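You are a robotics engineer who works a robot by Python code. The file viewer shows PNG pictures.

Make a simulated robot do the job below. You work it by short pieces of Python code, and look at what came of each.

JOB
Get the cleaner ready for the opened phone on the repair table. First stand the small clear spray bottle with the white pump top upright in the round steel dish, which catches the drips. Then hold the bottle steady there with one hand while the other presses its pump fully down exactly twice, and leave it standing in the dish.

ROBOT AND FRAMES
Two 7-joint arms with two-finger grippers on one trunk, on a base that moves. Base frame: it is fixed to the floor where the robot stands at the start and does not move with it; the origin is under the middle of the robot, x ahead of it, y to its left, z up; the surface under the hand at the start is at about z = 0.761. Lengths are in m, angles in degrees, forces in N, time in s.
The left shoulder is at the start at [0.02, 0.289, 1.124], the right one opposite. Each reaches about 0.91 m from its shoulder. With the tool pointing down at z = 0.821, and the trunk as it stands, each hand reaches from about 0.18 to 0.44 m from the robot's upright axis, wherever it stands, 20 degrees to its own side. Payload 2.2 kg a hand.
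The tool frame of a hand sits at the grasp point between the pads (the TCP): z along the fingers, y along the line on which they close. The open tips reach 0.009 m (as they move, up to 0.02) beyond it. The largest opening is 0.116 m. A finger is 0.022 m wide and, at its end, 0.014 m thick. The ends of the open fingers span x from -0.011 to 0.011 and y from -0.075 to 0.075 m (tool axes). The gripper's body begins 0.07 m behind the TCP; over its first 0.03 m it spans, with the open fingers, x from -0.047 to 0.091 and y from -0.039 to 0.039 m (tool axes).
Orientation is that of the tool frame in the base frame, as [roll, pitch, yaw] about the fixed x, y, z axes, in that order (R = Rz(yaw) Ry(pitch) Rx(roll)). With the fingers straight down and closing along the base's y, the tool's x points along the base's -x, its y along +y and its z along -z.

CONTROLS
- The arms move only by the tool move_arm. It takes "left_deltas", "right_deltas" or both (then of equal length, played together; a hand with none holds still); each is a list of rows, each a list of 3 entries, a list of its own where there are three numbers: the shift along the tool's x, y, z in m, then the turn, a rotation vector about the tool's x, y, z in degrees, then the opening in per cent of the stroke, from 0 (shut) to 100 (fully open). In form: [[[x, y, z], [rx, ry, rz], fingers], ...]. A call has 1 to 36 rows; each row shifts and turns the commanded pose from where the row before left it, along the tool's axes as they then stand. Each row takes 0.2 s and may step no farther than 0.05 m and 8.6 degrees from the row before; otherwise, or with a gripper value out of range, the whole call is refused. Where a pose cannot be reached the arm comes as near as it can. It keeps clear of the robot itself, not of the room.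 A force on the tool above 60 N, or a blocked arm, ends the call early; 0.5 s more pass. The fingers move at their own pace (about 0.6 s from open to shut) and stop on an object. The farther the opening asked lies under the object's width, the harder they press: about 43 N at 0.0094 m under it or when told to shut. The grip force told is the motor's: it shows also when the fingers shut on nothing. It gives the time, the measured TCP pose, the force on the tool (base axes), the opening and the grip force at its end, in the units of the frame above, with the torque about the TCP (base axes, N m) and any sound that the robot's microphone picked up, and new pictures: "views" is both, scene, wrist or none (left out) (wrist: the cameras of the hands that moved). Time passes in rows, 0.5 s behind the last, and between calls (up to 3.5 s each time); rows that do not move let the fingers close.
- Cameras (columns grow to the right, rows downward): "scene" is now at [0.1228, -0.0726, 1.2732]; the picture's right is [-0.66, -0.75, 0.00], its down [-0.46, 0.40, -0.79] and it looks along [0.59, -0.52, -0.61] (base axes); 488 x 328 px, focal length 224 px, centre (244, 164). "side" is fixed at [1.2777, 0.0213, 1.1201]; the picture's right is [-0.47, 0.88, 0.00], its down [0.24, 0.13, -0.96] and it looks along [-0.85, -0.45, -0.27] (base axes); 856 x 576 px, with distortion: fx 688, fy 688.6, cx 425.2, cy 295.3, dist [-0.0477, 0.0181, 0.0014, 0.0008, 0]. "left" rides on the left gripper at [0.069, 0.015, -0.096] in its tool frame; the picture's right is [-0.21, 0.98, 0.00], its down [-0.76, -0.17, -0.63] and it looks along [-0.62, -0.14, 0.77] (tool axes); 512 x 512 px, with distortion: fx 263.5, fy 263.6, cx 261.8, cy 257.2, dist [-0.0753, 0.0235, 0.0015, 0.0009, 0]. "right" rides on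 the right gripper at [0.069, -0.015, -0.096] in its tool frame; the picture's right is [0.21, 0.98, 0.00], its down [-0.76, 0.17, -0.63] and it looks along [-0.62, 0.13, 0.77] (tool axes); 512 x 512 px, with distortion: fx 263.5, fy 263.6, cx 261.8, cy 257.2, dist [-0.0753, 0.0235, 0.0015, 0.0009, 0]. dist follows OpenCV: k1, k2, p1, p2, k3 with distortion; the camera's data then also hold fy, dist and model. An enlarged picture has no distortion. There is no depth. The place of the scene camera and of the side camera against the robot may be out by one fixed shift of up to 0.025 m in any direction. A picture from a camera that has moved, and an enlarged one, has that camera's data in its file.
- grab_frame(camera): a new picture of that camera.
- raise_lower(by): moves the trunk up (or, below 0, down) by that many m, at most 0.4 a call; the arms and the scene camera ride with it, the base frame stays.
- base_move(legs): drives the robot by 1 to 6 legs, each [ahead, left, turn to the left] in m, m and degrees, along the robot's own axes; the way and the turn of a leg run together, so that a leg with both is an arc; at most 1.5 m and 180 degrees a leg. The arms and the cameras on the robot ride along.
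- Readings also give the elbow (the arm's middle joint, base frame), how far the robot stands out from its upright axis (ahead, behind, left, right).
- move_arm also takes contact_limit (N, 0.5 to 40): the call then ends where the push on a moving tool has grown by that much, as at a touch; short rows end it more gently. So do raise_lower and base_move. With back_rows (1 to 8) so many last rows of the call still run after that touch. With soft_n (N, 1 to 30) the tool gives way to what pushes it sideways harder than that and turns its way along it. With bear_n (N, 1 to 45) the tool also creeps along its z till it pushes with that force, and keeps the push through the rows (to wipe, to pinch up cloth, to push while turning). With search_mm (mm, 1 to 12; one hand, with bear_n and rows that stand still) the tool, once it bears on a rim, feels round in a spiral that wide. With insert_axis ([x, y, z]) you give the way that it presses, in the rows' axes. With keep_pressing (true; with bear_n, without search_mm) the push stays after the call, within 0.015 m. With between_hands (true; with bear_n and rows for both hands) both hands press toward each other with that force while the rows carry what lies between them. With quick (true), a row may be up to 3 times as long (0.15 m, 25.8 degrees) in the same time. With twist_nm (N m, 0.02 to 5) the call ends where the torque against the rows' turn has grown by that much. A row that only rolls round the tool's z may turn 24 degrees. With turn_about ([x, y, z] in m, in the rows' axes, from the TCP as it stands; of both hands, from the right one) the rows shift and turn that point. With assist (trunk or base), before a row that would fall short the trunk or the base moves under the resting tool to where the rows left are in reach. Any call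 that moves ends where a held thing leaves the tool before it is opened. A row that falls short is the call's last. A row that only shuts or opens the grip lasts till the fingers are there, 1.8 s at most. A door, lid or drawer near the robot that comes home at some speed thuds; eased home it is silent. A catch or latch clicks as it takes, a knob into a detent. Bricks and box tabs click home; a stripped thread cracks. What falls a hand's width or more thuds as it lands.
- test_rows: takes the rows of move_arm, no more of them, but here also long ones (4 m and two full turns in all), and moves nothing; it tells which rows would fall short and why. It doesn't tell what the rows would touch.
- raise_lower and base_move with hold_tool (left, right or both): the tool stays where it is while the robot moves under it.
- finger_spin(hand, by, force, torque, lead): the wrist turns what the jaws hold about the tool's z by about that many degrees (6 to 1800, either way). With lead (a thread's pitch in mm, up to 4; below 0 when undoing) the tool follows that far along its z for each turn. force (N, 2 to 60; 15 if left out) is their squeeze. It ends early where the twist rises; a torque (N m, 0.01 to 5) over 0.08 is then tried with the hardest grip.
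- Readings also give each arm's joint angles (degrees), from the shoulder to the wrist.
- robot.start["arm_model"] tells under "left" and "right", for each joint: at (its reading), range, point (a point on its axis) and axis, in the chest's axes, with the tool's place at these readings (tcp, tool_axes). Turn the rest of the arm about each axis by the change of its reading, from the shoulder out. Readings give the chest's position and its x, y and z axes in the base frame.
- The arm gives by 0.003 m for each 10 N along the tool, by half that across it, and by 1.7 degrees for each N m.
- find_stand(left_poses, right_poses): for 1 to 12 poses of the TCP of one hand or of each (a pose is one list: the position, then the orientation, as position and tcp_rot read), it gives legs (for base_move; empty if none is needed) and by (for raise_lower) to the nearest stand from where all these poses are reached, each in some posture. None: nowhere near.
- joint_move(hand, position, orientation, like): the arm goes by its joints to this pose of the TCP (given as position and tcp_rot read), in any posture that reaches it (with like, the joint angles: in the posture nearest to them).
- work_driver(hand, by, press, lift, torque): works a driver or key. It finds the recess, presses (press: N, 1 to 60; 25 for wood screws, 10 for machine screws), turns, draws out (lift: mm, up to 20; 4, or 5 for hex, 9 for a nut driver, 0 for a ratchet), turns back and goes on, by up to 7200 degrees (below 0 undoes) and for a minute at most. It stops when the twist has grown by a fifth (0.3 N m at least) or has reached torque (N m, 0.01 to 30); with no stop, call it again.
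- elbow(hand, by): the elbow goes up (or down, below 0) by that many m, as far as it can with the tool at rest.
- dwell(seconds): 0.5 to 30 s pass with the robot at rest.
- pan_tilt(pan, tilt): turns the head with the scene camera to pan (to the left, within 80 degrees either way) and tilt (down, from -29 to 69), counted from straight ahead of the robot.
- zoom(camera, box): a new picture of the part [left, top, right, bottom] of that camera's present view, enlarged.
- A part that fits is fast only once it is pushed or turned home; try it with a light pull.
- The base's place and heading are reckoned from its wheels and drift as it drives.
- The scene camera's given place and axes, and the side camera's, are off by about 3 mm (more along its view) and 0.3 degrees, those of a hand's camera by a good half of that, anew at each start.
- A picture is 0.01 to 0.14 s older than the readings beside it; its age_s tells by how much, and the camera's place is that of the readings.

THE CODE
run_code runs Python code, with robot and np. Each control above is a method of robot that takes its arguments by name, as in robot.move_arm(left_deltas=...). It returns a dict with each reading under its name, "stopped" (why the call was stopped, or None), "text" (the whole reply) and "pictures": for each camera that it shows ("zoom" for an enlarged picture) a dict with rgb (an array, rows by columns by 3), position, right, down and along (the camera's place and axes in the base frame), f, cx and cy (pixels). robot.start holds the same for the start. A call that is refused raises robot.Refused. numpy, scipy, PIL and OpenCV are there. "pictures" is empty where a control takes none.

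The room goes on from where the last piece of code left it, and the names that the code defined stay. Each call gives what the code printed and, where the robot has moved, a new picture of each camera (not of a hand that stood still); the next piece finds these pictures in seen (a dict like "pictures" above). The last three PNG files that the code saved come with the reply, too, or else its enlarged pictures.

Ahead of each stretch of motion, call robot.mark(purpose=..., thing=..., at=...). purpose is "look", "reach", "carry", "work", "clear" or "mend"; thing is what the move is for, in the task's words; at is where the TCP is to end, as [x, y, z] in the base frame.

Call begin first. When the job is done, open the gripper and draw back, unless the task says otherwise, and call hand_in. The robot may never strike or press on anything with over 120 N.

Request:
begin()

```text
The code runs in /workdir/runs/start0.
time: 0.0
left_position: [0.4655, -0.0937, 1.0755]
left_tcp_rot: [179.9, -0.1, 180.0]
left_ft_force: [0.4, -0.1, 0.3]
left_wrist_torque: [0.0, 0.0, -0.01]
left_finger_gap: 0.1142
left_finger_force: 0.1
left_joint angles: [114.5, -5.0, 84.1, 71.7, 115.5, 90.3, -104.5]
left_elbow: [0.3499, 0.2256, 1.2702]
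right_position: [0.3294, -0.3405, 0.9916]
right_tcp_rot: [179.7, 0.0, 179.9]
right_ft_force: [0.0, 0.3, 1.0]
right_wrist_torque: [-0.03, -0.01, -0.03]
right_finger_gap: 0.1144
right_finger_force: 0.1
right_joint angles: [167.6, 0.1, -10.1, 136.4, 4.1, -31.2, -13.4]
right_elbow: [0.1274, -0.2954, 1.4763]
trunk travel left (down, up): [-0.267, 0.223]
robot x, y, heading: [0.0005, -0.0002, 0.2]
stands out: [0.512, 0.274, 0.349, 0.416]
chest position: [0.0048, -0.0024, 1.1231]
chest axes: [[1.0, 0.0, -0.0036], [0.0, 1.0, 0.0019], [0.0036, -0.0019, 1.0]]
head pan, tilt: [-41.3, 37.7]
at 0 s; pictures: scene, right, left, side
```

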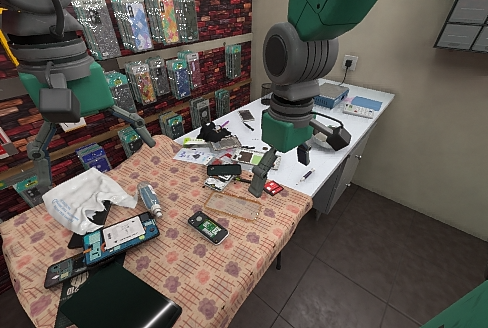

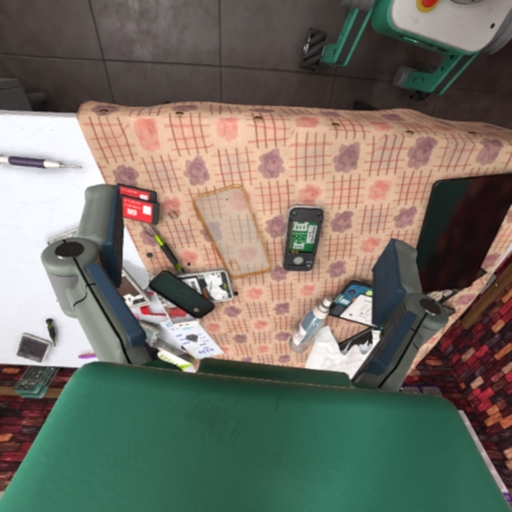

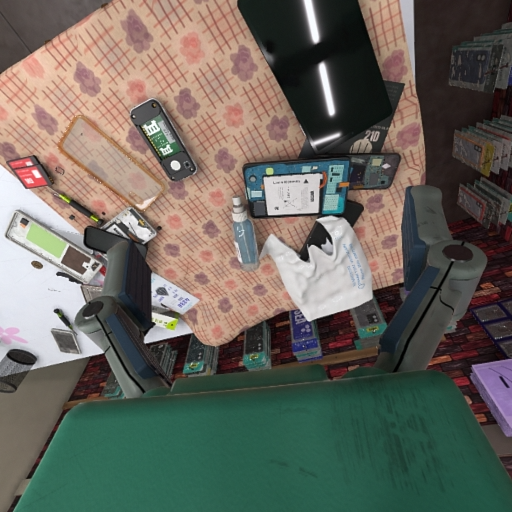

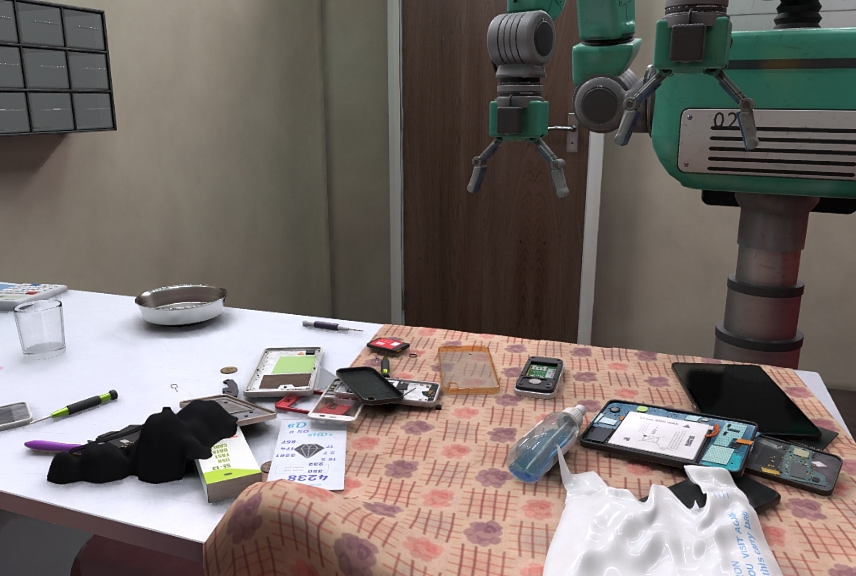

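```python
import numpy as np, cv2
from PIL import Image
S=robot.start
print(S.keys())
for k,p in S['pictures'].items():
    print(k,{kk:vv for kk,vv in p.items() if kk!='rgb'})
print(S['arm_model'])
z1=robot.zoom(camera='left',box=[200,185,295,280])
z2=robot.zoom(camera='side',box=[490,390,610,495])
z3=robot.zoom(camera='right',box=[270,280,355,365])
```

```text
dict_keys(['stopped', 'text', 'time', 'left_position', 'left_tcp_rot', 'left_ft_force', 'left_wrist_torque', 'left_finger_gap', 'left_finger_force', 'left_joint angles', 'left_elbow', 'right_position', 'right_tcp_rot', 'right_ft_force', 'right_wrist_torque', 'right_finger_gap', 'right_finger_force', 'right_joint angles', 'right_elbow', 'trunk travel left (down, up)', 'robot x, y, heading', 'stands out', 'chest position', 'chest axes', 'head pan, tilt', 'pictures', 'arm_model'])
scene {'position': array([ 0.1228, -0.0726,  1.2732]), 'right': array([-0.6595, -0.7517,  0.0009]), 'down': array([-0.462 ,  0.4044, -0.7893]), 'along': array([ 0.5929, -0.521 , -0.614 ]), 'f': 224.1, 'cx': 244.0, 'cy': 164.0, 'age_s': 0.055}
right {'position': array([ 0.2608, -0.3577,  1.0886]), 'right': array([-0.2142,  0.9768,  0.0036]), 'down': array([0.7567, 0.1636, 0.633 ]), 'along': array([ 0.6178,  0.1383, -0.7741]), 'f': 263.5, 'cx': 261.8, 'cy': 257.2, 'fy': 263.6, 'dist': array([-0.0753,  0.0235,  0.0015,  0.0009,  0.    ]), 'model': 'radial', 'age_s': 0.046}
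left {'position': array([ 0.3965, -0.0799,  1.1709]), 'right': array([2.135e-01, 9.769e-01, 9.000e-04]), 'down': array([ 0.7568, -0.166 ,  0.6321]), 'along': array([ 0.6177, -0.1343, -0.7749]), 'f': 263.5, 'cx': 261.8, 'cy': 257.2, 'fy': 263.6, 'dist': array([-0.0753,  0.0235,  0.0015,  0.0009,  0.    ]), 'model': 'radial', 'age_s': 0.053}
side {'position': array([1.2777, 0.0213, 1.1201]), 'right': array([-0.4694,  0.883 ,  0.    ]), 'down': array([ 0.2364,  0.1257, -0.9635]), 'along': array([-0.8508, -0.4523, -0.2677]), 'f': 688.0, 'cx': 425.2, 'cy': 295.3, 'fy': 688.6, 'dist': array([-0.0477,  0.0181,  0.0014,  0.0008,  0.    ]), 'model': 'radial', 'age_s': 0.021}
{'left': {'at': [114.45, -5.01, 84.08, 71.71, 115.48, 90.27, -104.47], 'range': [[-66.0, 170.0], [-23.0, 147.0], [-147.0, 147.0], [2.0, 144.0], [-164.0, 164.0], [-115.0, 115.0], [-172.0, 172.0]], 'point': [[0.016, 0.2178, 0.0007], [0.016, 0.2907, 0.0005], [0.1148, 0.2813, 0.0459], [0.3444, 0.2282, 0.1479], [0.3985, 0.1313, 0.1624], [0.4556, -0.0899, 0.1645], [0.456, -0.0901, 0.1095]], 'axis': [[0.0, -1.0, 0.0019], [-0.4172, 0.0017, 0.9088], [-0.9054, 0.0865, -0.4158], [0.4231, 0.101, -0.9004], [-0.25, 0.9682, -0.0089], [0.9682, 0.25, 0.0053], [-0.0062, 0.0028, 1.0]], 'slides': [False, False, False, False, False, False, False], 'tcp': [0.4569, -0.0905, -0.0431], 'tool_axes': [[-1.0, -0.0001, -0.0062], [-0.0001, 1.0, -0.0028], [0.0062, -0.0028, -1.0]]}, 'right': {'at': [167.61, 0.12, -10.11, 136.45, 4.1, -31.21, -13.38], 'range': [[-66.0, 170.0], [-23.0, 147.0], [-147.0, 147.0], [2.0, 144.0], [-164.0, 164.0], [-115.0, 115.0], [-172.0, 172.0]], 'point': [[0.016, -0.2135, 0.0015], [0.016, -0.2864, 0.0016], [0.039, -0.2865, 0.1084], [0.1229, -0.2921, 0.3509], [0.2041, -0.3091, 0.2757], [0.3206, -0.3367, 0.0812], [0.321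, -0.3368, 0.0262]], 'axis': [[0.0, -1.0, 0.0019], [0.9775, -0.0004, -0.211], [0.211, -0.0003, 0.9775], [0.172, 0.9844, -0.0368], [0.5101, -0.121, -0.8516], [-0.2319, -0.9728, -0.0007], [0.0071, -0.001, -1.0]], 'slides': [False, False, False, False, False, False, False], 'tcp': [0.3221, -0.3369, -0.1264], 'tool_axes': [[-1.0, 0.0005, -0.0071], [0.0005, 1.0, -0.001], [0.0071, -0.001, -1.0]]}}
at 0 s; pictures: 002_zoom.png, 003_zoom.png, 004_zoom.png
```

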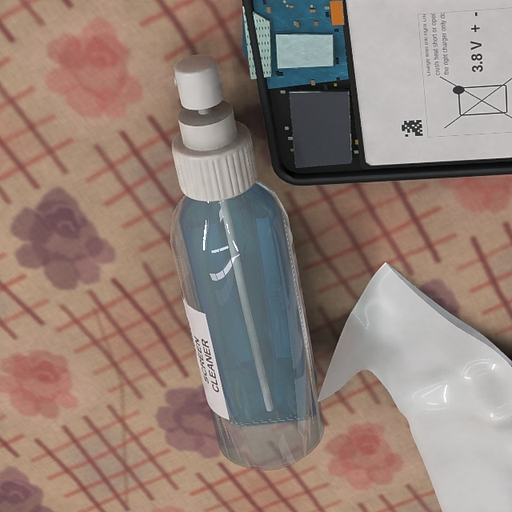

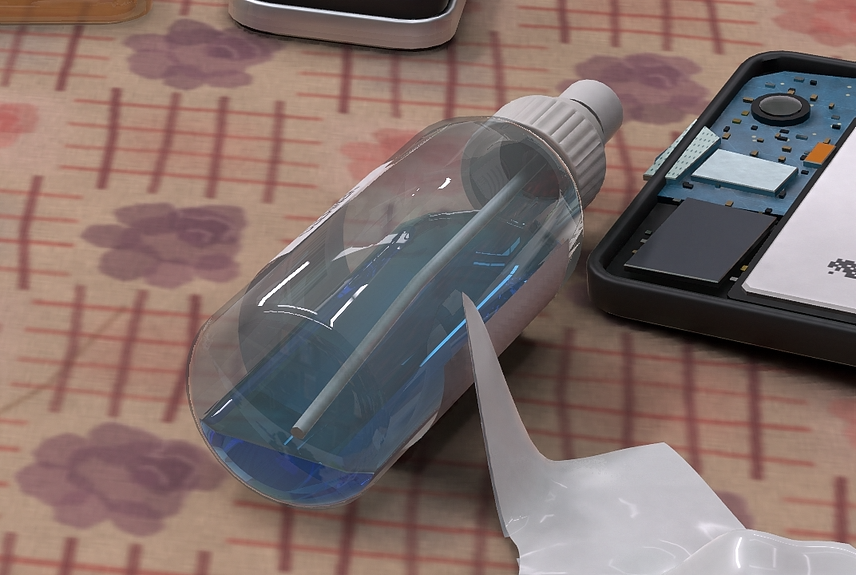

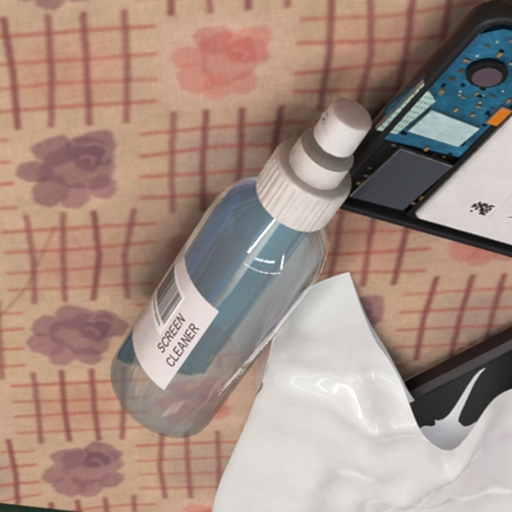

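```python
from scipy.spatial.transform import Rotation as Rot
def ray(p,u,v):
    fx=p['f'];fy=p.get('fy',fx)
    if 'dist' in p and p['dist'] is not None:
        K=np.array([[fx,0,p['cx']],[0,fy,p['cy']],[0,0,1.]])
        x,y=cv2.undistortPoints(np.array([[[u,v]]],float),K,np.array(p['dist'],float))[0,0]
    else:
        x=(u-p['cx'])/fx;y=(v-p['cy'])/fy
    d=np.array(p['along'])+x*np.array(p['right'])+y*np.array(p['down'])
    return np.array(p['position']),d/np.linalg.norm(d)
def onz(p,u,v,z):
    o,d=ray(p,u,v);return o+d*(z-o[2])/d[2]
def tri(*obs):
    A=np.zeros((3,3));b=np.zeros(3);rs=[ray(*o) for o in obs]
    for o,d in rs:
        M=np.eye(3)-np.outer(d,d);A+=M;b+=M@o
    X=np.linalg.solve(A,b)
    return X,[round(float(np.linalg.norm(np.cross(X-o,d))),4) for o,d in rs]
def proj(p,X):
    X=np.atleast_2d(X)-np.array(p['position'])
    c=np.stack([X@np.array(p['right']),X@np.array(p['down']),X@np.array(p['along'])],1)
    fx=p['f'];fy=p.get('fy',fx)
    K=np.array([[fx,0,p['cx']],[0,fy,p['cy']],[0,0,1.]])
    d=np.array(p['dist'],float) if p.get('dist') is not None else np.zeros(5)
    return cv2.projectPoints(c,np.zeros(3),np.zeros(3),K,d)[0][:,0]
np.set_printoptions(precision=4,suppress=True)
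ZL=z1['pictures']['zoom'];ZS=z2['pictures']['zoom'];ZR=z3['pictures']['zoom']
for p in (ZL,ZS,ZR): print({kk:vv for kk,vv in p.items() if kk!='rgb'})
print('top',tri((ZL,195,65),(ZR,350,113)))
print('tube end',tri((ZL,269,409),(ZS,299,433)))
print('phone cam', tri((ZR,487,74),(ZS,781,105)))
print('orange', tri((ZR,500,117),(ZS,820,153),(ZL,337,12)),tri((ZR,500,117),(ZL,337,12)))
print('bag tip', tri((ZR,348,273),(ZS,464,292),(ZL,386,263)),tri((ZR,348,273),(ZL,386,263)))
z4=robot.zoom(camera='side',box=[120,265,240,345]);ZD=z4['pictures']['zoom']
z5=robot.zoom(camera='scene',box=[280,80,400,180]);ZD2=z5['pictures']['zoom']
z6=robot.zoom(camera='scene',box=[110,170,192,225]);ZB=z6['pictures']['zoom']
```

```text
{'position': array([ 0.3965, -0.0799,  1.1709]), 'right': array([0.2135, 0.9769, 0.0009]), 'down': array([ 0.7568, -0.166 ,  0.6321]), 'along': array([ 0.6177, -0.1343, -0.7749]), 'f': 1407.4, 'cx': 333.6, 'cy': 389.7, 'age_s': 0.053}
{'position': array([1.2777, 0.0213, 1.1201]), 'right': array([-0.4694,  0.883 ,  0.    ]), 'down': array([ 0.2364,  0.1257, -0.9635]), 'along': array([-0.8508, -0.4523, -0.2677]), 'f': 3736.4, 'cx': -252.8, 'cy': -514.2, 'age_s': 0.021}
{'position': array([ 0.2608, -0.3577,  1.0886]), 'right': array([-0.2142,  0.9768,  0.0036]), 'down': array([0.7567, 0.1636, 0.633 ]), 'along': array([ 0.6178,  0.1383, -0.7741]), 'f': 1552.0, 'cx': -47.9, 'cy': -134.3, 'age_s': 0.046}
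top (array([ 0.5794, -0.1634,  0.774 ]), [0.001, 0.001])
tube end (array([ 0.7097, -0.171 ,  0.7823]), [0.0009, 0.0009])
phone cam (array([ 0.5459, -0.1306,  0.7847]), [0.0067, 0.0067])
orange (array([ 0.5653, -0.1171,  0.7838]), [0.0072, 0.0062, 0.0019]) (array([ 0.5726, -0.1174,  0.7728]), [0.0012, 0.0012])
bag tip (array([ 0.6552, -0.1376,  0.7829]), [0.0067, 0.0203, 0.0191]) (array([ 0.6757, -0.122 ,  0.7564]), [0.0014, 0.0014])
at 0 s; pictures: 005_zoom.png, 006_zoom.png, 007_zoom.png
```

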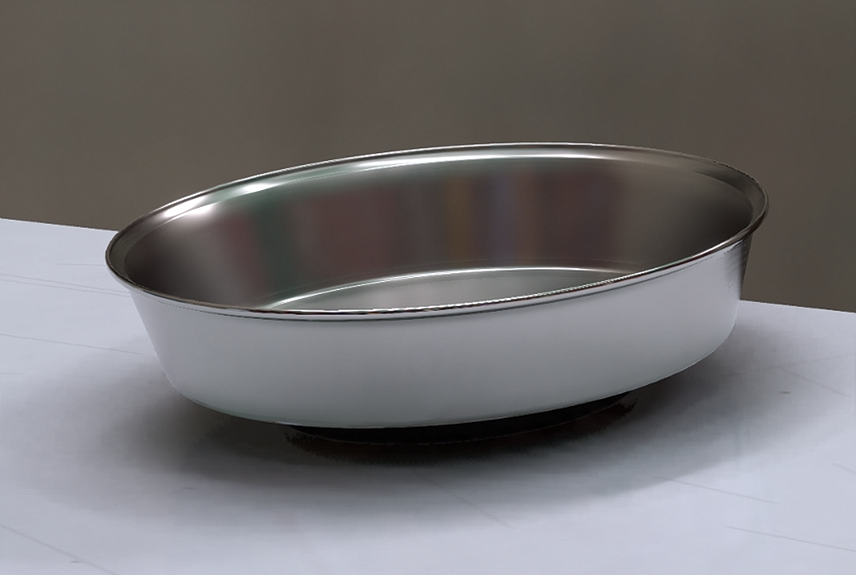

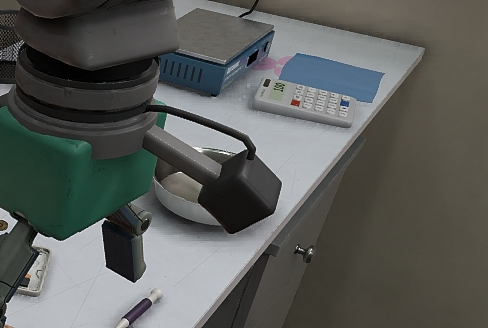

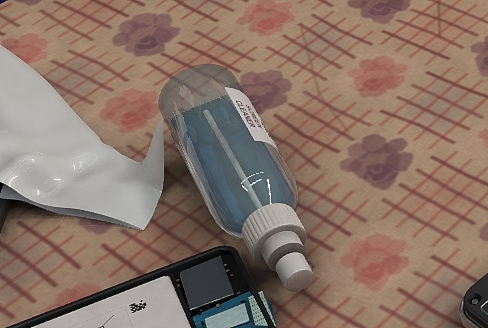

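```python
def Z(cam,box):
    return robot.zoom(camera=cam,box=box)['pictures']['zoom']
A1=Z('left',[110,80,370,340])
A2=Z('right',[140,160,380,400])
A3=Z('side',[420,310,800,565])
```

```text
at 0 s; pictures: 008_zoom.png, 009_zoom.png, 010_zoom.png
```

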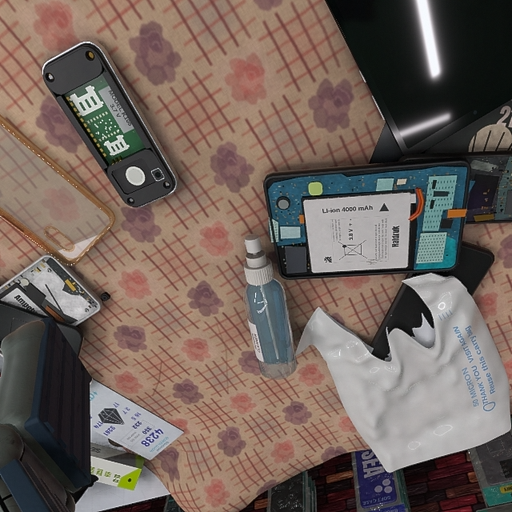

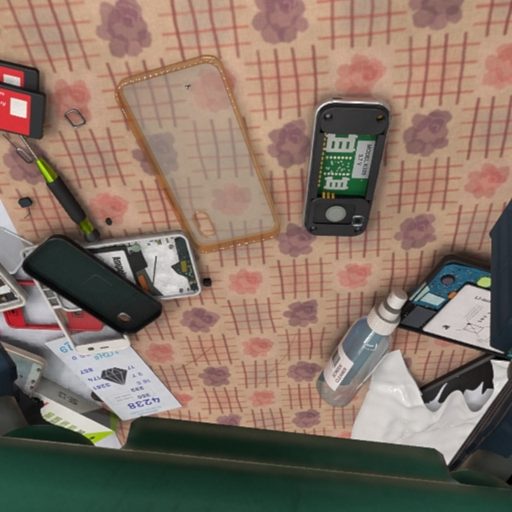

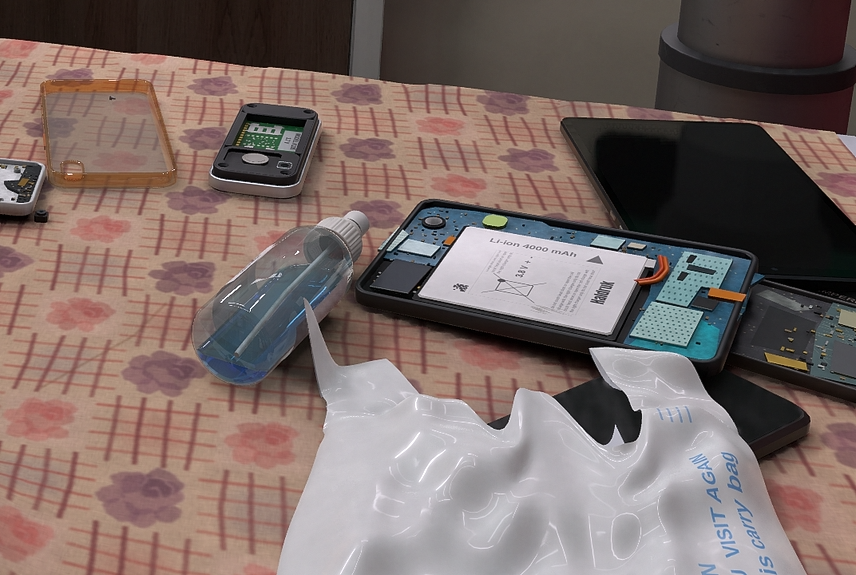

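```python
A4=Z('scene',[70,130,290,278])
A5=Z('side',[190,280,450,455])
A6=Z('right',[0,100,200,300])
```

```text
at 0 s; pictures: 011_zoom.png, 012_zoom.png, 013_zoom.png
```

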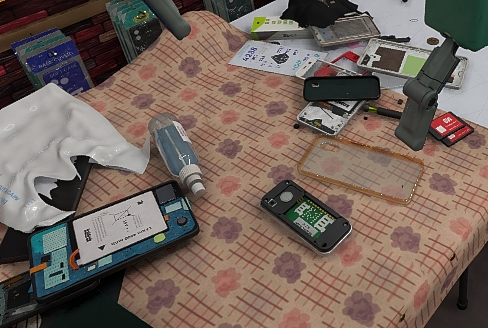

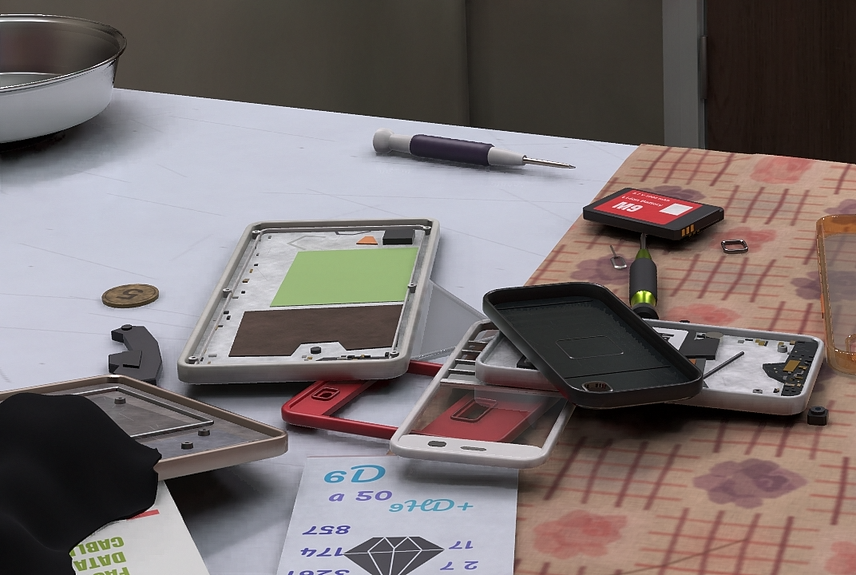

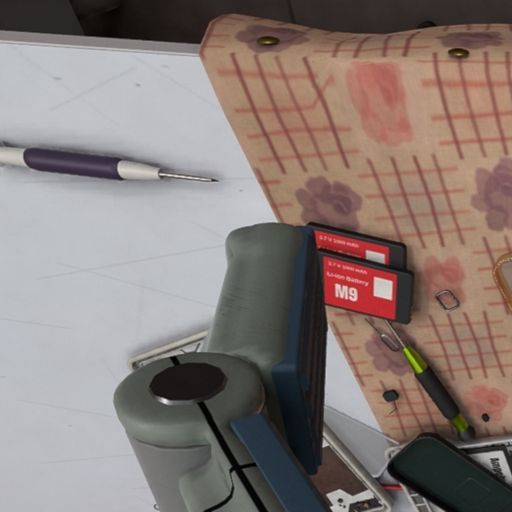

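```python
from scipy.optimize import least_squares
F={
'spk':[('L',A1,135,176),('R',A2,336,214),('S',A3,255,158.5),('C',A4,286,196.5)],
'lens':[('L',A1,283,203),('R',ZR,487,74),('S',ZS,781,105),('C',A4,182,220.5)],
'qr':[('L',ZL,412,128),('R',ZR,482,209),('S',A3,460,288),('C',ZB,139,304)],
'blk':[('L',A1,104.5,296),('R',A2,207.5,282.5),('S',A3,41,214),('C',A4,296.5,126)],
'scr':[('R',A2,188,87),('S',A3,112,98),('C',A4,402,182)],
'tube':[('L',ZL,269,409),('S',ZS,299,433),('C',ZB,205,112)],
'ring':[('R',A6,447,299),('S',A5,735,246)],
'sdtip':[('R',A6,218,180.5),('S',A5,575,167)],
'white':[('R',A6,383.5,288),('S',A5,674,209),('C',A4,441,129.5)],
'orange':[('R',ZR,500,117),('S',ZS,820,153),('L',ZL,337,12)],
'diam':[('L',A1,108,417),('R',A2,115,376),('C',A4,281,58)],
'tri':[('L',A1,384,208),('S',A3,596,260),('C',A4,101.5,247)],
}
def shifted(p,s):
    q=dict(p);q['position']=np.array(p['position'])+s;return q
def res(x,show=False):
    sh={'S':x[0:3],'C':x[3:6],'L':x[6:9],'R':x[9:12]}
    out=[]
    for k,ob in F.items():
        oo=[(shifted(p,sh[c]),u,v) for c,p,u,v in ob]
        X,e=tri(*oo)
        if show: print(k,X,e)
        for o in oo:
            a,d=ray(*o);out+=list(np.cross(X-a,d)/0.0007)
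    out+=list(x[6:]/0.0015)+list(x[:6]/0.015)
    return np.array(out)
r=least_squares(res,np.zeros(12),x_scale=0.01);print(r.x.reshape(4,3));res(r.x,True)
SH={'S':r.x[0:3],'C':r.x[3:6],'L':r.x[6:9],'R':r.x[9:12]}
```

```text
[[ 0.0147 -0.0044 -0.0097]
 [ 0.009  -0.0024 -0.0083]
 [ 0.0004 -0.0009  0.0004]
 [-0.0007  0.001  -0.0003]]
spk [ 0.508  -0.2419  0.7706] [0.0003, 0.0003, 0.0002, 0.0008]
lens [ 0.5542 -0.1299  0.775 ] [0.0002, 0.0004, 0.0002, 0.0002]
qr [ 0.6158 -0.103   0.7721] [0.0003, 0.0002, 0.0001, 0.0004]
blk [ 0.6143 -0.3252  0.761 ] [0.0004, 0.0003, 0.0005, 0.0004]
scr [ 0.4326 -0.3669  0.7623] [0.0013, 0.0015, 0.0024]
tube [ 0.7206 -0.1757  0.7701] [0.0001, 0.0002, 0.0003]
ring [ 0.4716 -0.4394  0.7594] [0.0002, 0.0002]
sdtip [ 0.4222 -0.5556  0.7636] [0.0001, 0.0001]
white [ 0.4656 -0.4734  0.7686] [0.0005, 0.0008, 0.001]
orange [ 0.5715 -0.1178  0.7743] [0.0002, 0.0001, 0.0002]
diam [ 0.771  -0.3969  0.7638] [0.0002, 0.0001, 0.0002]
tri [ 0.574  -0.0485  0.7808] [0.0002, 0.0001, 0.0003]
at 0 s; pictures: none, as the robot has not moved
```

```python
cZL=shifted(ZL,SH['L']);cZR=shifted(ZR,SH['R']);cZS=shifted(ZS,SH['S']);cZB=shifted(ZB,SH['C'])
cZD=shifted(ZD,SH['S']);cZD2=shifted(ZD2,SH['C'])
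top,e=tri((cZL,195,66),(cZR,350,114),(cZB,298.5,280));print(top,e)
# silhouettes of body
def axis_dist(p,u,v,P,a):
    o,d=ray(p,u,v);n=np.cross(d,a);n/=np.linalg.norm(n);return abs((o-P)@n)
sil=[(cZL,172,250),(cZL,215,435),(cZL,291,230),(cZL,323,420),(cZR,187,240),(cZR,117,357),(cZR,322,272),(cZR,213,417),(cZS,375,165),(cZS,212,322),(cZS,567,283),(cZS,390,465),(cZB,161,112),(cZB,213,216),(cZB,240,86),(cZB,294,180)]
def rs(x):
    P=np.array([0.58,x[0],x[1]]);a=np.array([1,x[2],x[3]]);a/=np.linalg.norm(a)
    return [axis_dist(*s,P,a)-x[4] for s in sil]+list(np.cross(top-P,a))
r=least_squares(rs,[-0.163,0.776,-0.1,0,0.019],x_scale=0.01);print(r.x,r.fun)
x=r.x;a=np.array([1,x[2],x[3]]);a/=np.linalg.norm(a);P=np.array([0.58,x[0],x[1]]);T=P+a*((top-P)@a)
print(T,a,np.degrees(np.arctan2(a[1],a[0])))
def circ(c,n,r,N=48):
    n=np.array(n,float);u=np.cross(n,[0.1,0.2,1]);u/=np.linalg.norm(u);v=np.cross(n,u)
    t=np.linspace(0,2*np.pi,N);return c+r*(np.outer(np.cos(t),u)+np.outer(np.sin(t),v))
def draw(p,curves,sc=2,col=(0,255,0)):
    im=cv2.resize(np.ascontiguousarray(p['rgb']),None,fx=sc,fy=sc,interpolation=cv2.INTER_CUBIC)
    for c in curves:
        q=(proj(p,c)+0.5)*sc-0.5
        cv2.polylines(im,[np.round(q*16).astype(np.int32)],False,col,1,cv2.LINE_AA,4)
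    return im
prof=[(0,0.0065),(0.013,0.0065),(0.019,0.0085),(0.028,0.0085),(0.028,0.0125),(0.044,0.0125),(0.062,x[4]),(0.148,x[4])]
cs=[circ(T+a*s,a,rr) for s,rr in prof]
Image.fromarray(np.hstack([draw(cZL,cs),draw(cZR,cs)])).save('a.png')
Image.fromarray(draw(cZS,cs,1.5)).save('b.png')
# dish
rim=[(cZD,105,258),(cZD,768,203),(cZD,520,142),(cZD,330,318),(cZD,200,193),(cZD,350,155),(cZD,680,153),(cZD,600,288),(cZD,700,258),(cZD,170,300),(cZD2,154,178),(cZD2,220,149),(cZD2,180,199)]
def rd(x):
    return [np.linalg.norm(onz(*s,x[2])[:2]-x[:2])-x[3] for s in rim]
r=least_squares(rd,[0.5,-0.8,0.79,0.06],x_scale=0.01);print(r.x,r.fun)
D=r.x
cs=[circ(D[:3],[0,0,1],D[3])]
Image.fromarray(np.vstack([draw(cZD,cs,1),cv2.resize(draw(cZD2,cs,2),(856,575))])).save('c.png')
```

```text
[ 0.5787 -0.1634  0.7751] [0.0003, 0.0002, 0.0004]
[-0.1636  0.7755 -0.0869  0.0202  0.0198] [-0.      0.0002  0.0005  0.0002  0.0006 -0.0006  0.0002 -0.0005  0.0013
 -0.0007 -0.0002 -0.0003 -0.0002  0.0001 -0.0001 -0.0005 -0.     -0.0003
 -0.0001]
[ 0.5787 -0.1635  0.7755] [ 0.996  -0.0865  0.0201] -4.96394892603259
[ 0.499  -0.8721  0.799   0.0772] [-0.0012 -0.0022  0.0012  0.0022 -0.0015  0.0027 -0.0008  0.0004 -0.0008
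 -0.0005 -0.0005 -0.0006  0.0016]
at 0 s; pictures: b.png, c.png
```

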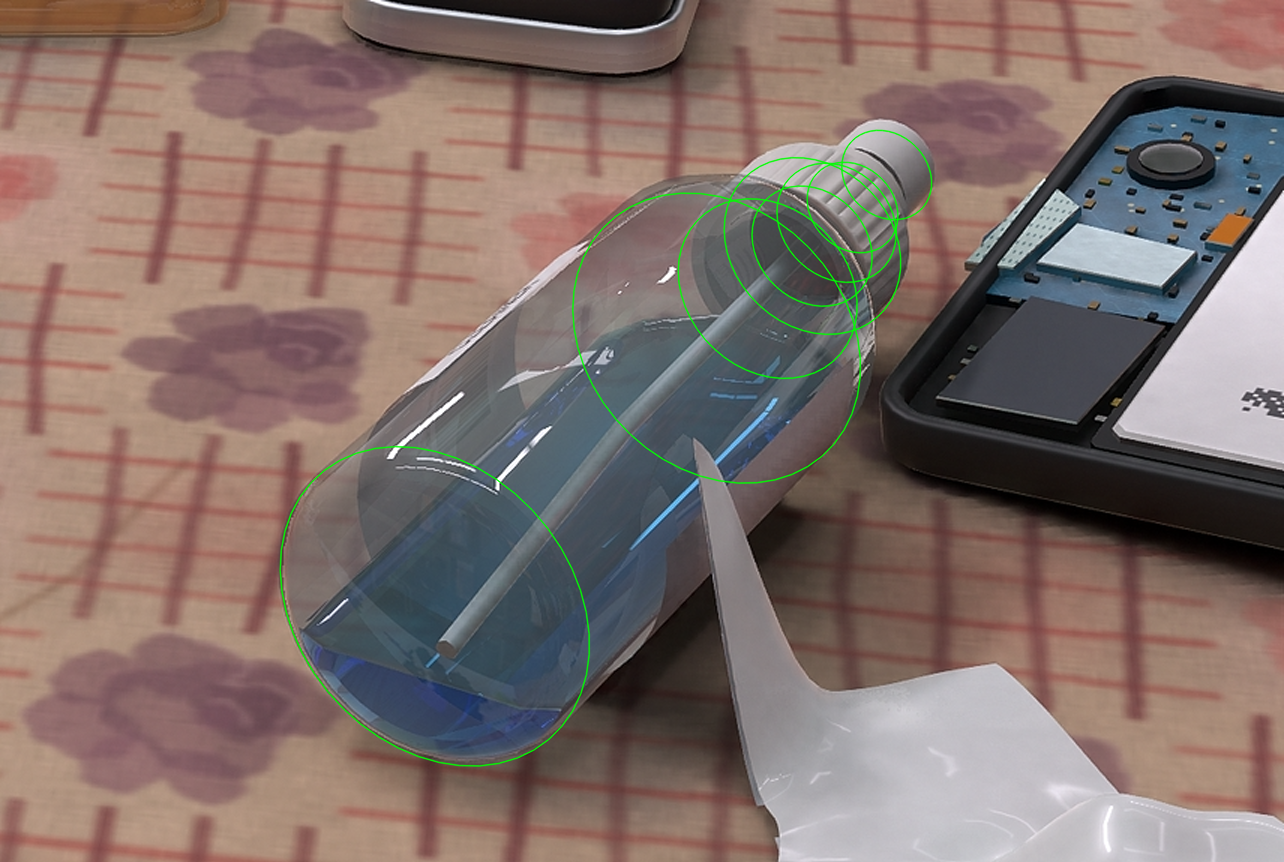

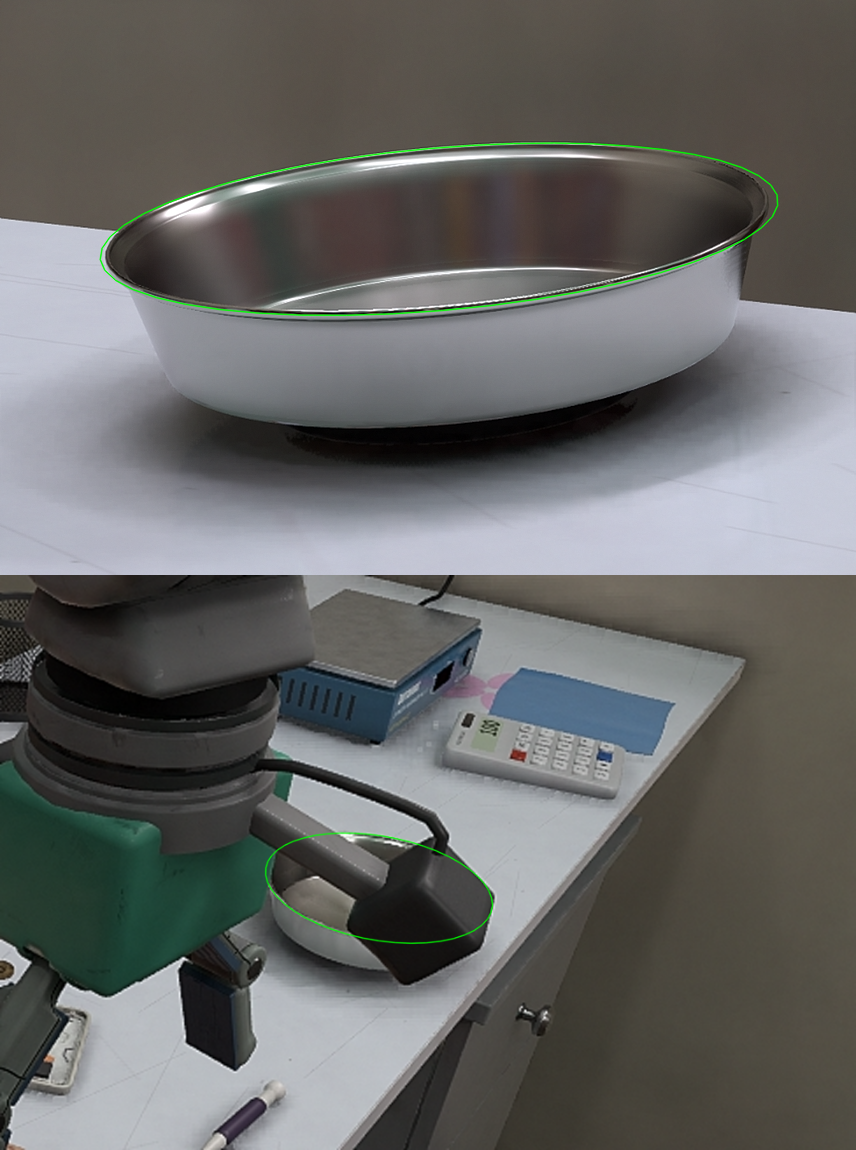

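View /workdir/runs/start0/a.png

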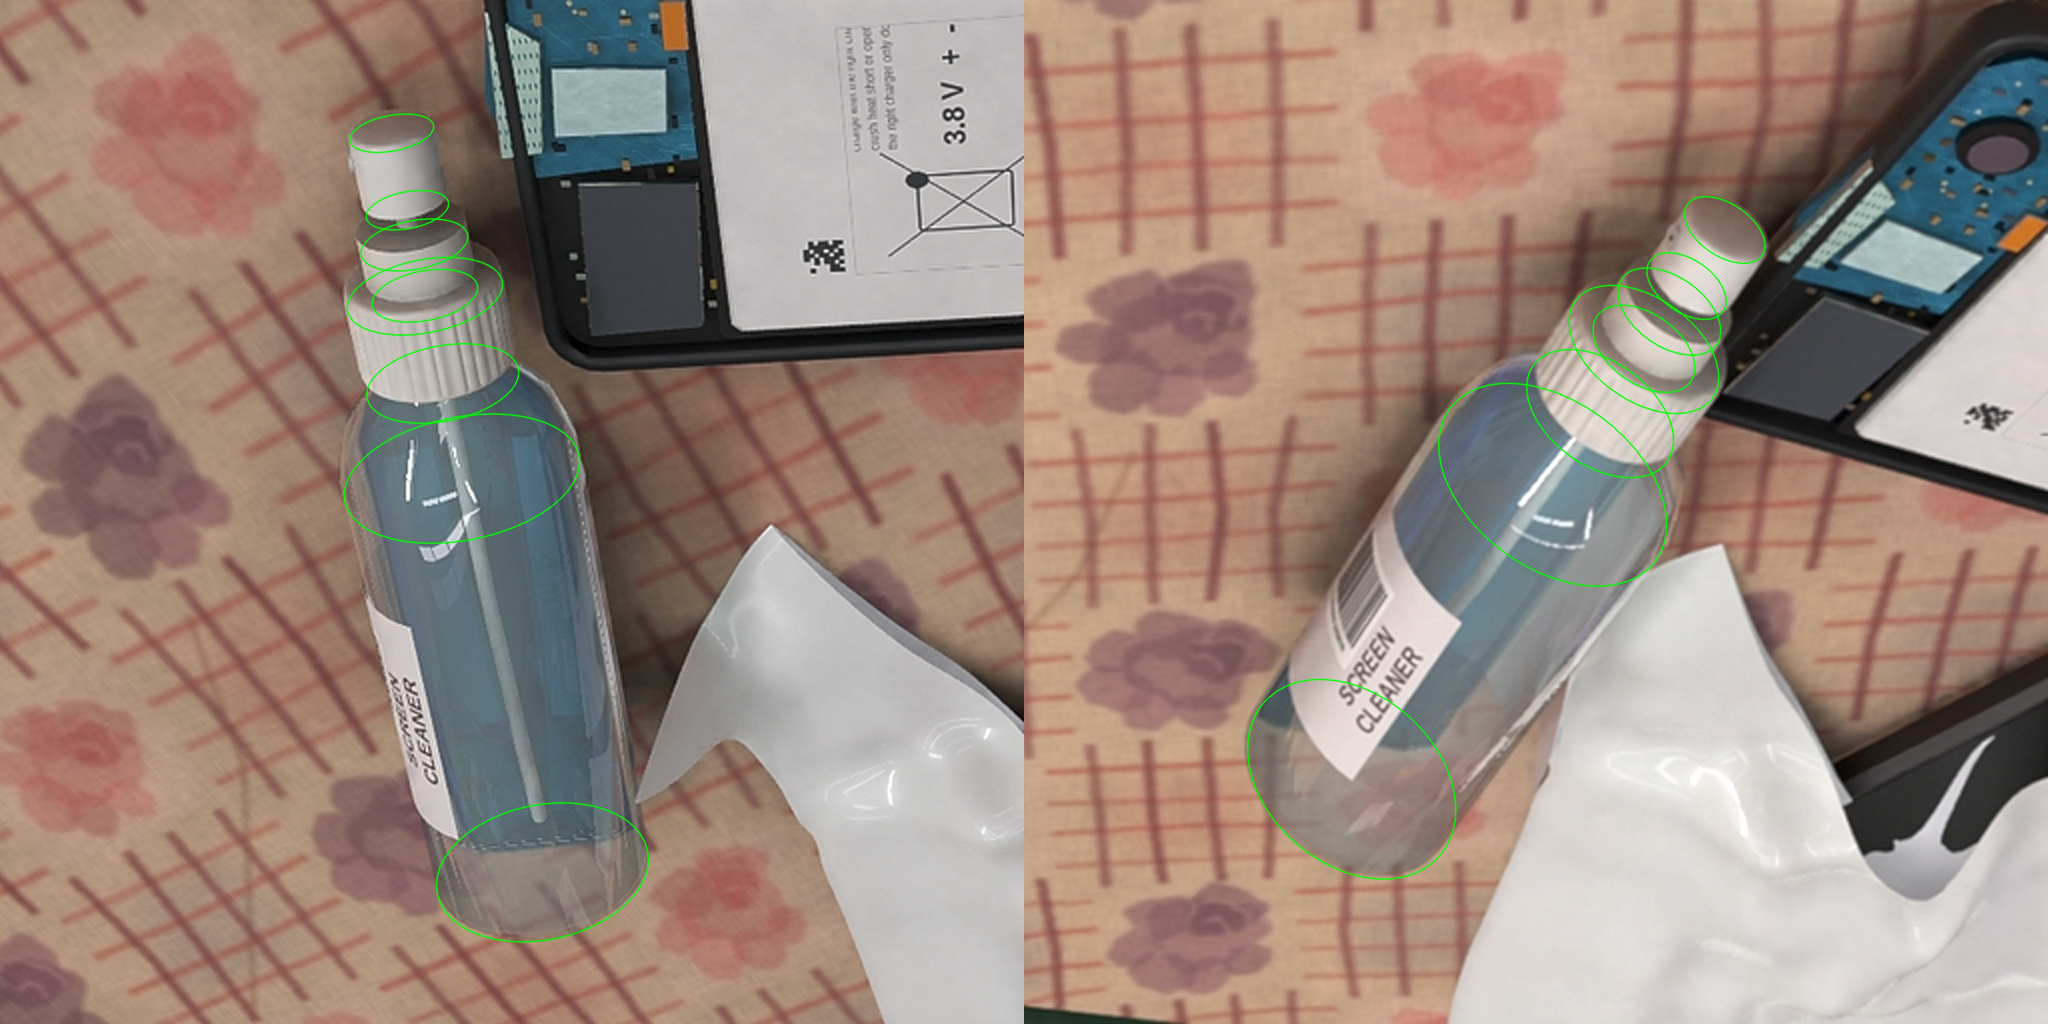

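```python
def ortho(p,xr,yr,z,res):
    xs=np.arange(xr[1],xr[0],-res);ys=np.arange(yr[1],yr[0],-res)
    X,Y=np.meshgrid(xs,ys,indexing='ij');Pp=np.stack([X,Y,np.full_like(X,z)],-1).reshape(-1,3)
    uv=proj(p,Pp).reshape(len(xs),len(ys),2).astype(np.float32)
    c=(Pp-p['position']);bad=(c@p['along']<0.45*np.linalg.norm(c,axis=1)).reshape(X.shape);uv[bad]=-10
    im=cv2.remap(np.ascontiguousarray(p['rgb']),uv[...,0],uv[...,1],cv2.INTER_LINEAR)
    st=0.1 if res>0.0005 else 0.02
    for x in np.arange(np.ceil(xr[0]/st)*st,xr[1],st):
        r_=int(round((xr[1]-x)/res));cv2.line(im,(0,r_),(im.shape[1],r_),(0,255,255),1);cv2.putText(im,'%.2f'%x,(2,r_-2),0,0.4,(0,255,0),1)
    for y in np.arange(np.ceil(yr[0]/st)*st,yr[1],st):
        c_=int(round((yr[1]-y)/res));cv2.line(im,(c_,0),(c_,im.shape[0]),(0,255,255),1);cv2.putText(im,'%.2f'%y,(c_+2,12),0,0.4,(0,255,0),1)
    return im
PS=S['pictures']
Image.fromarray(np.vstack([ortho(shifted(PS['scene'],SH['C']),(0,1.2),(-1.7,0.5),0.759,0.002),ortho(shifted(PS['side'],SH['S']),(0,1.2),(-1.7,0.5),0.759,0.002)])).save('a.png')
Image.fromarray(np.hstack([ortho(shifted(PS['right'],SH['R']),(0,1.1),(-0.8,0.4),0.759,0.002),ortho(shifted(PS['right'],SH['R']),(-0.4,0.7),(-0.8,0.4),0.05,0.002)[:550]])).save('b.png')
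Image.fromarray(ortho(cZL,(0.55,0.76),(-0.26,-0.07),0.765,0.00025)).save('c.png')
```

```text
at 0 s; pictures: a.png, b.png, c.png
```

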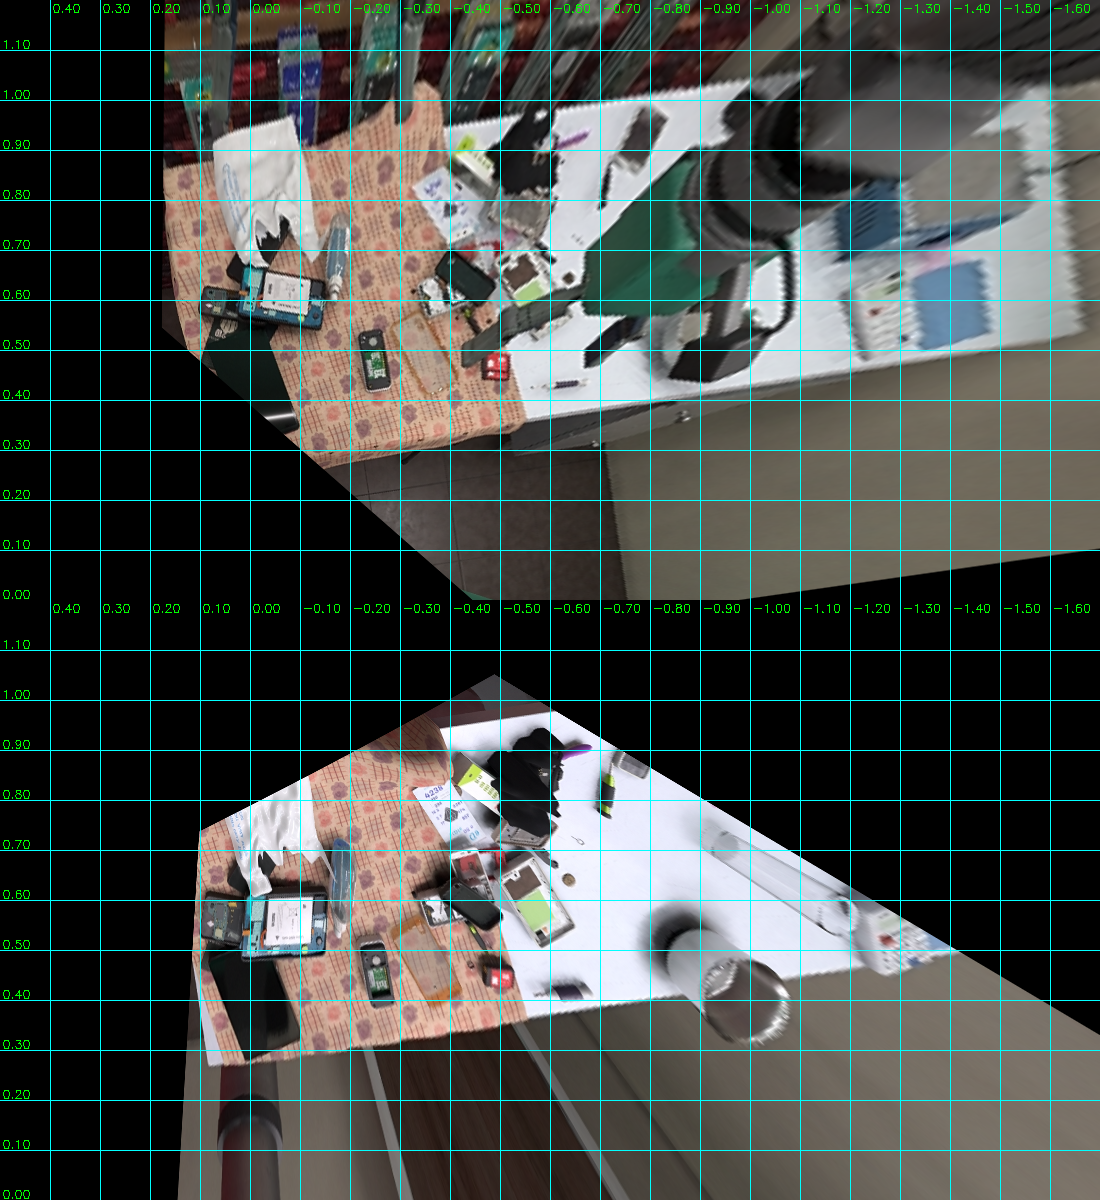

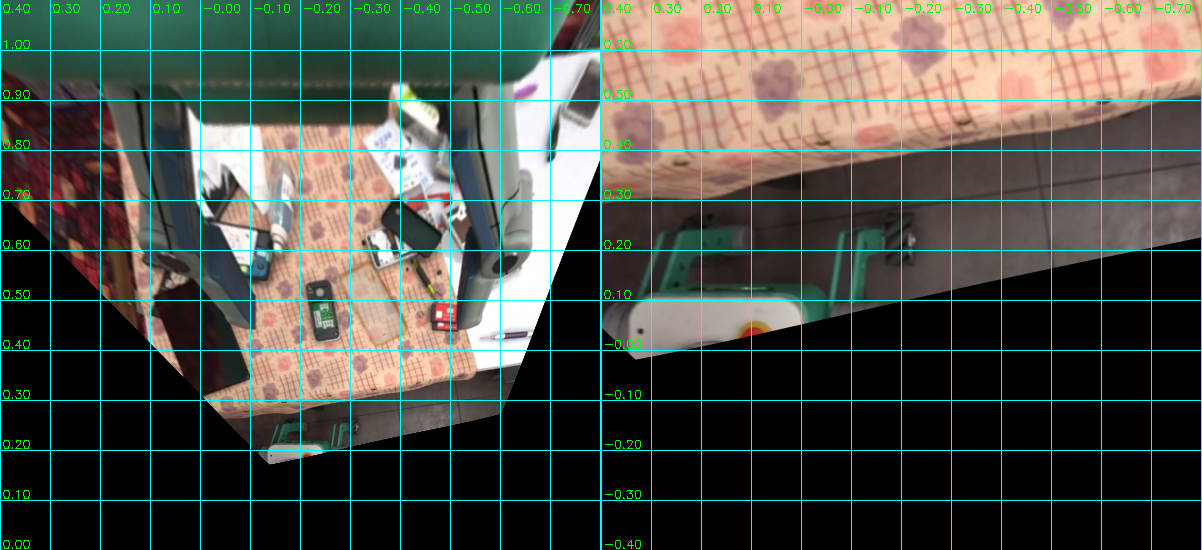

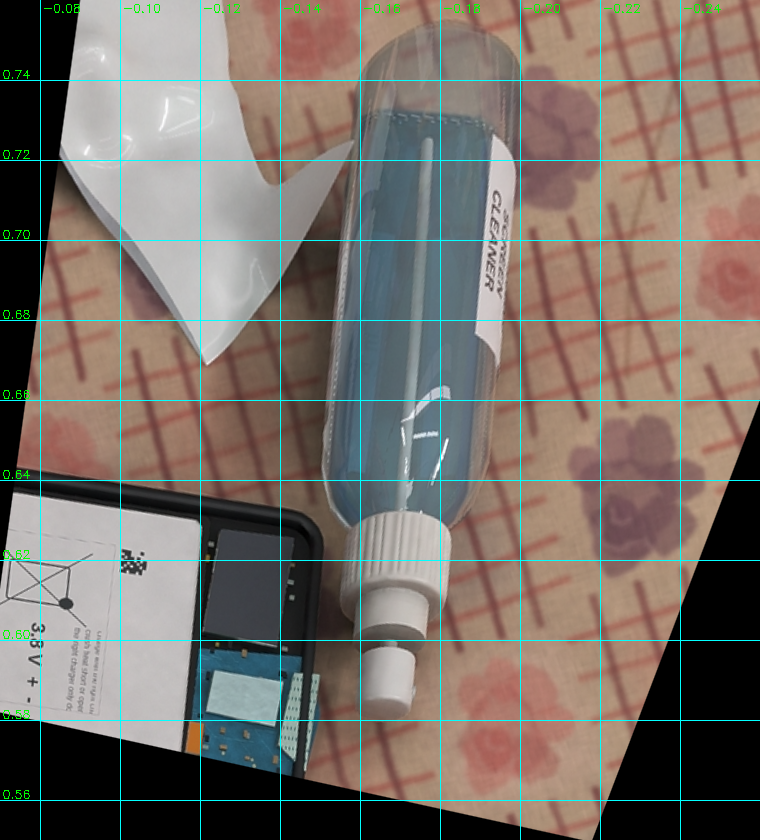

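```python
print('spike',tri((cZL,319,401),(cZS,464,292),(cZB,162,122)))
print('bagtip',tri((cZL,386,263),(cZR,348,273),(cZB,145,231)))
for uv in [(487,327),(487,235),(350,185),(300,327),(400,327)]:
    print(uv,onz(shifted(PS['scene'],SH['C']),*uv,0))
G1=Z('side',[410,50,630,205]);G2=Z('scene',[200,70,400,205]);G3=Z('scene',[0,40,200,190])
def pose_R(rot): return Rot.from_euler('xyz',rot,degrees=True).as_matrix()
def R_eul(R): return Rot.from_matrix(R).as_euler('xyz',degrees=True)
def Rtool(yaw,pitch):
    # tool z heads to yaw, pitched down by pitch; tool x on the upper/back side
    y,p=np.radians([yaw,pitch]);z=np.array([np.cos(y)*np.cos(p),np.sin(y)*np.cos(p),-np.sin(p)]);yy=np.array([-np.sin(y),np.cos(y),0])
    return np.stack([np.cross(yy,z),yy,z],1)
print(robot.find_stand(right_poses=[[0.655,-0.170,0.783]+list(R_eul(Rtool(-5,72)))])['text'])
for psi in (20,40,60):
    print(psi,robot.find_stand(right_poses=[[0.5,-0.87,0.845]+list(R_eul(Rtool(psi,18)))],left_poses=[[0.5,-0.87,0.935]+list(R_eul(Rtool(0,90)))])['text'])
```

```text
spike (array([ 0.7008, -0.1524,  0.7939]), [0.0007, 0.0008, 0.0012])
bagtip (array([ 0.6742, -0.1224,  0.7574]), [0.0003, 0.0008, 0.0009])
(487, 327) [-0.3565 -1.1852  0.    ]
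(487, 235) [-0.2619 -1.8453  0.    ]
(350, 185) [ 0.569  -1.6179  0.    ]
(300, 327) [ 0.2298 -0.5165  0.    ]
(400, 327) [-0.0837 -0.874   0.    ]
legs: [[0.0, 0.0, 15.0]]
by: 0.0
20 legs: [[0.15, -0.75, 0.0]]
by: 0.0
40 legs: [[0.15, -0.75, 0.0]]
by: 0.0
60 legs: [[0.225, -0.675, 0.0]]
by: 0.0
at 0 s; pictures: scene, side, 014_zoom.png, 015_zoom.png, 016_zoom.png
```

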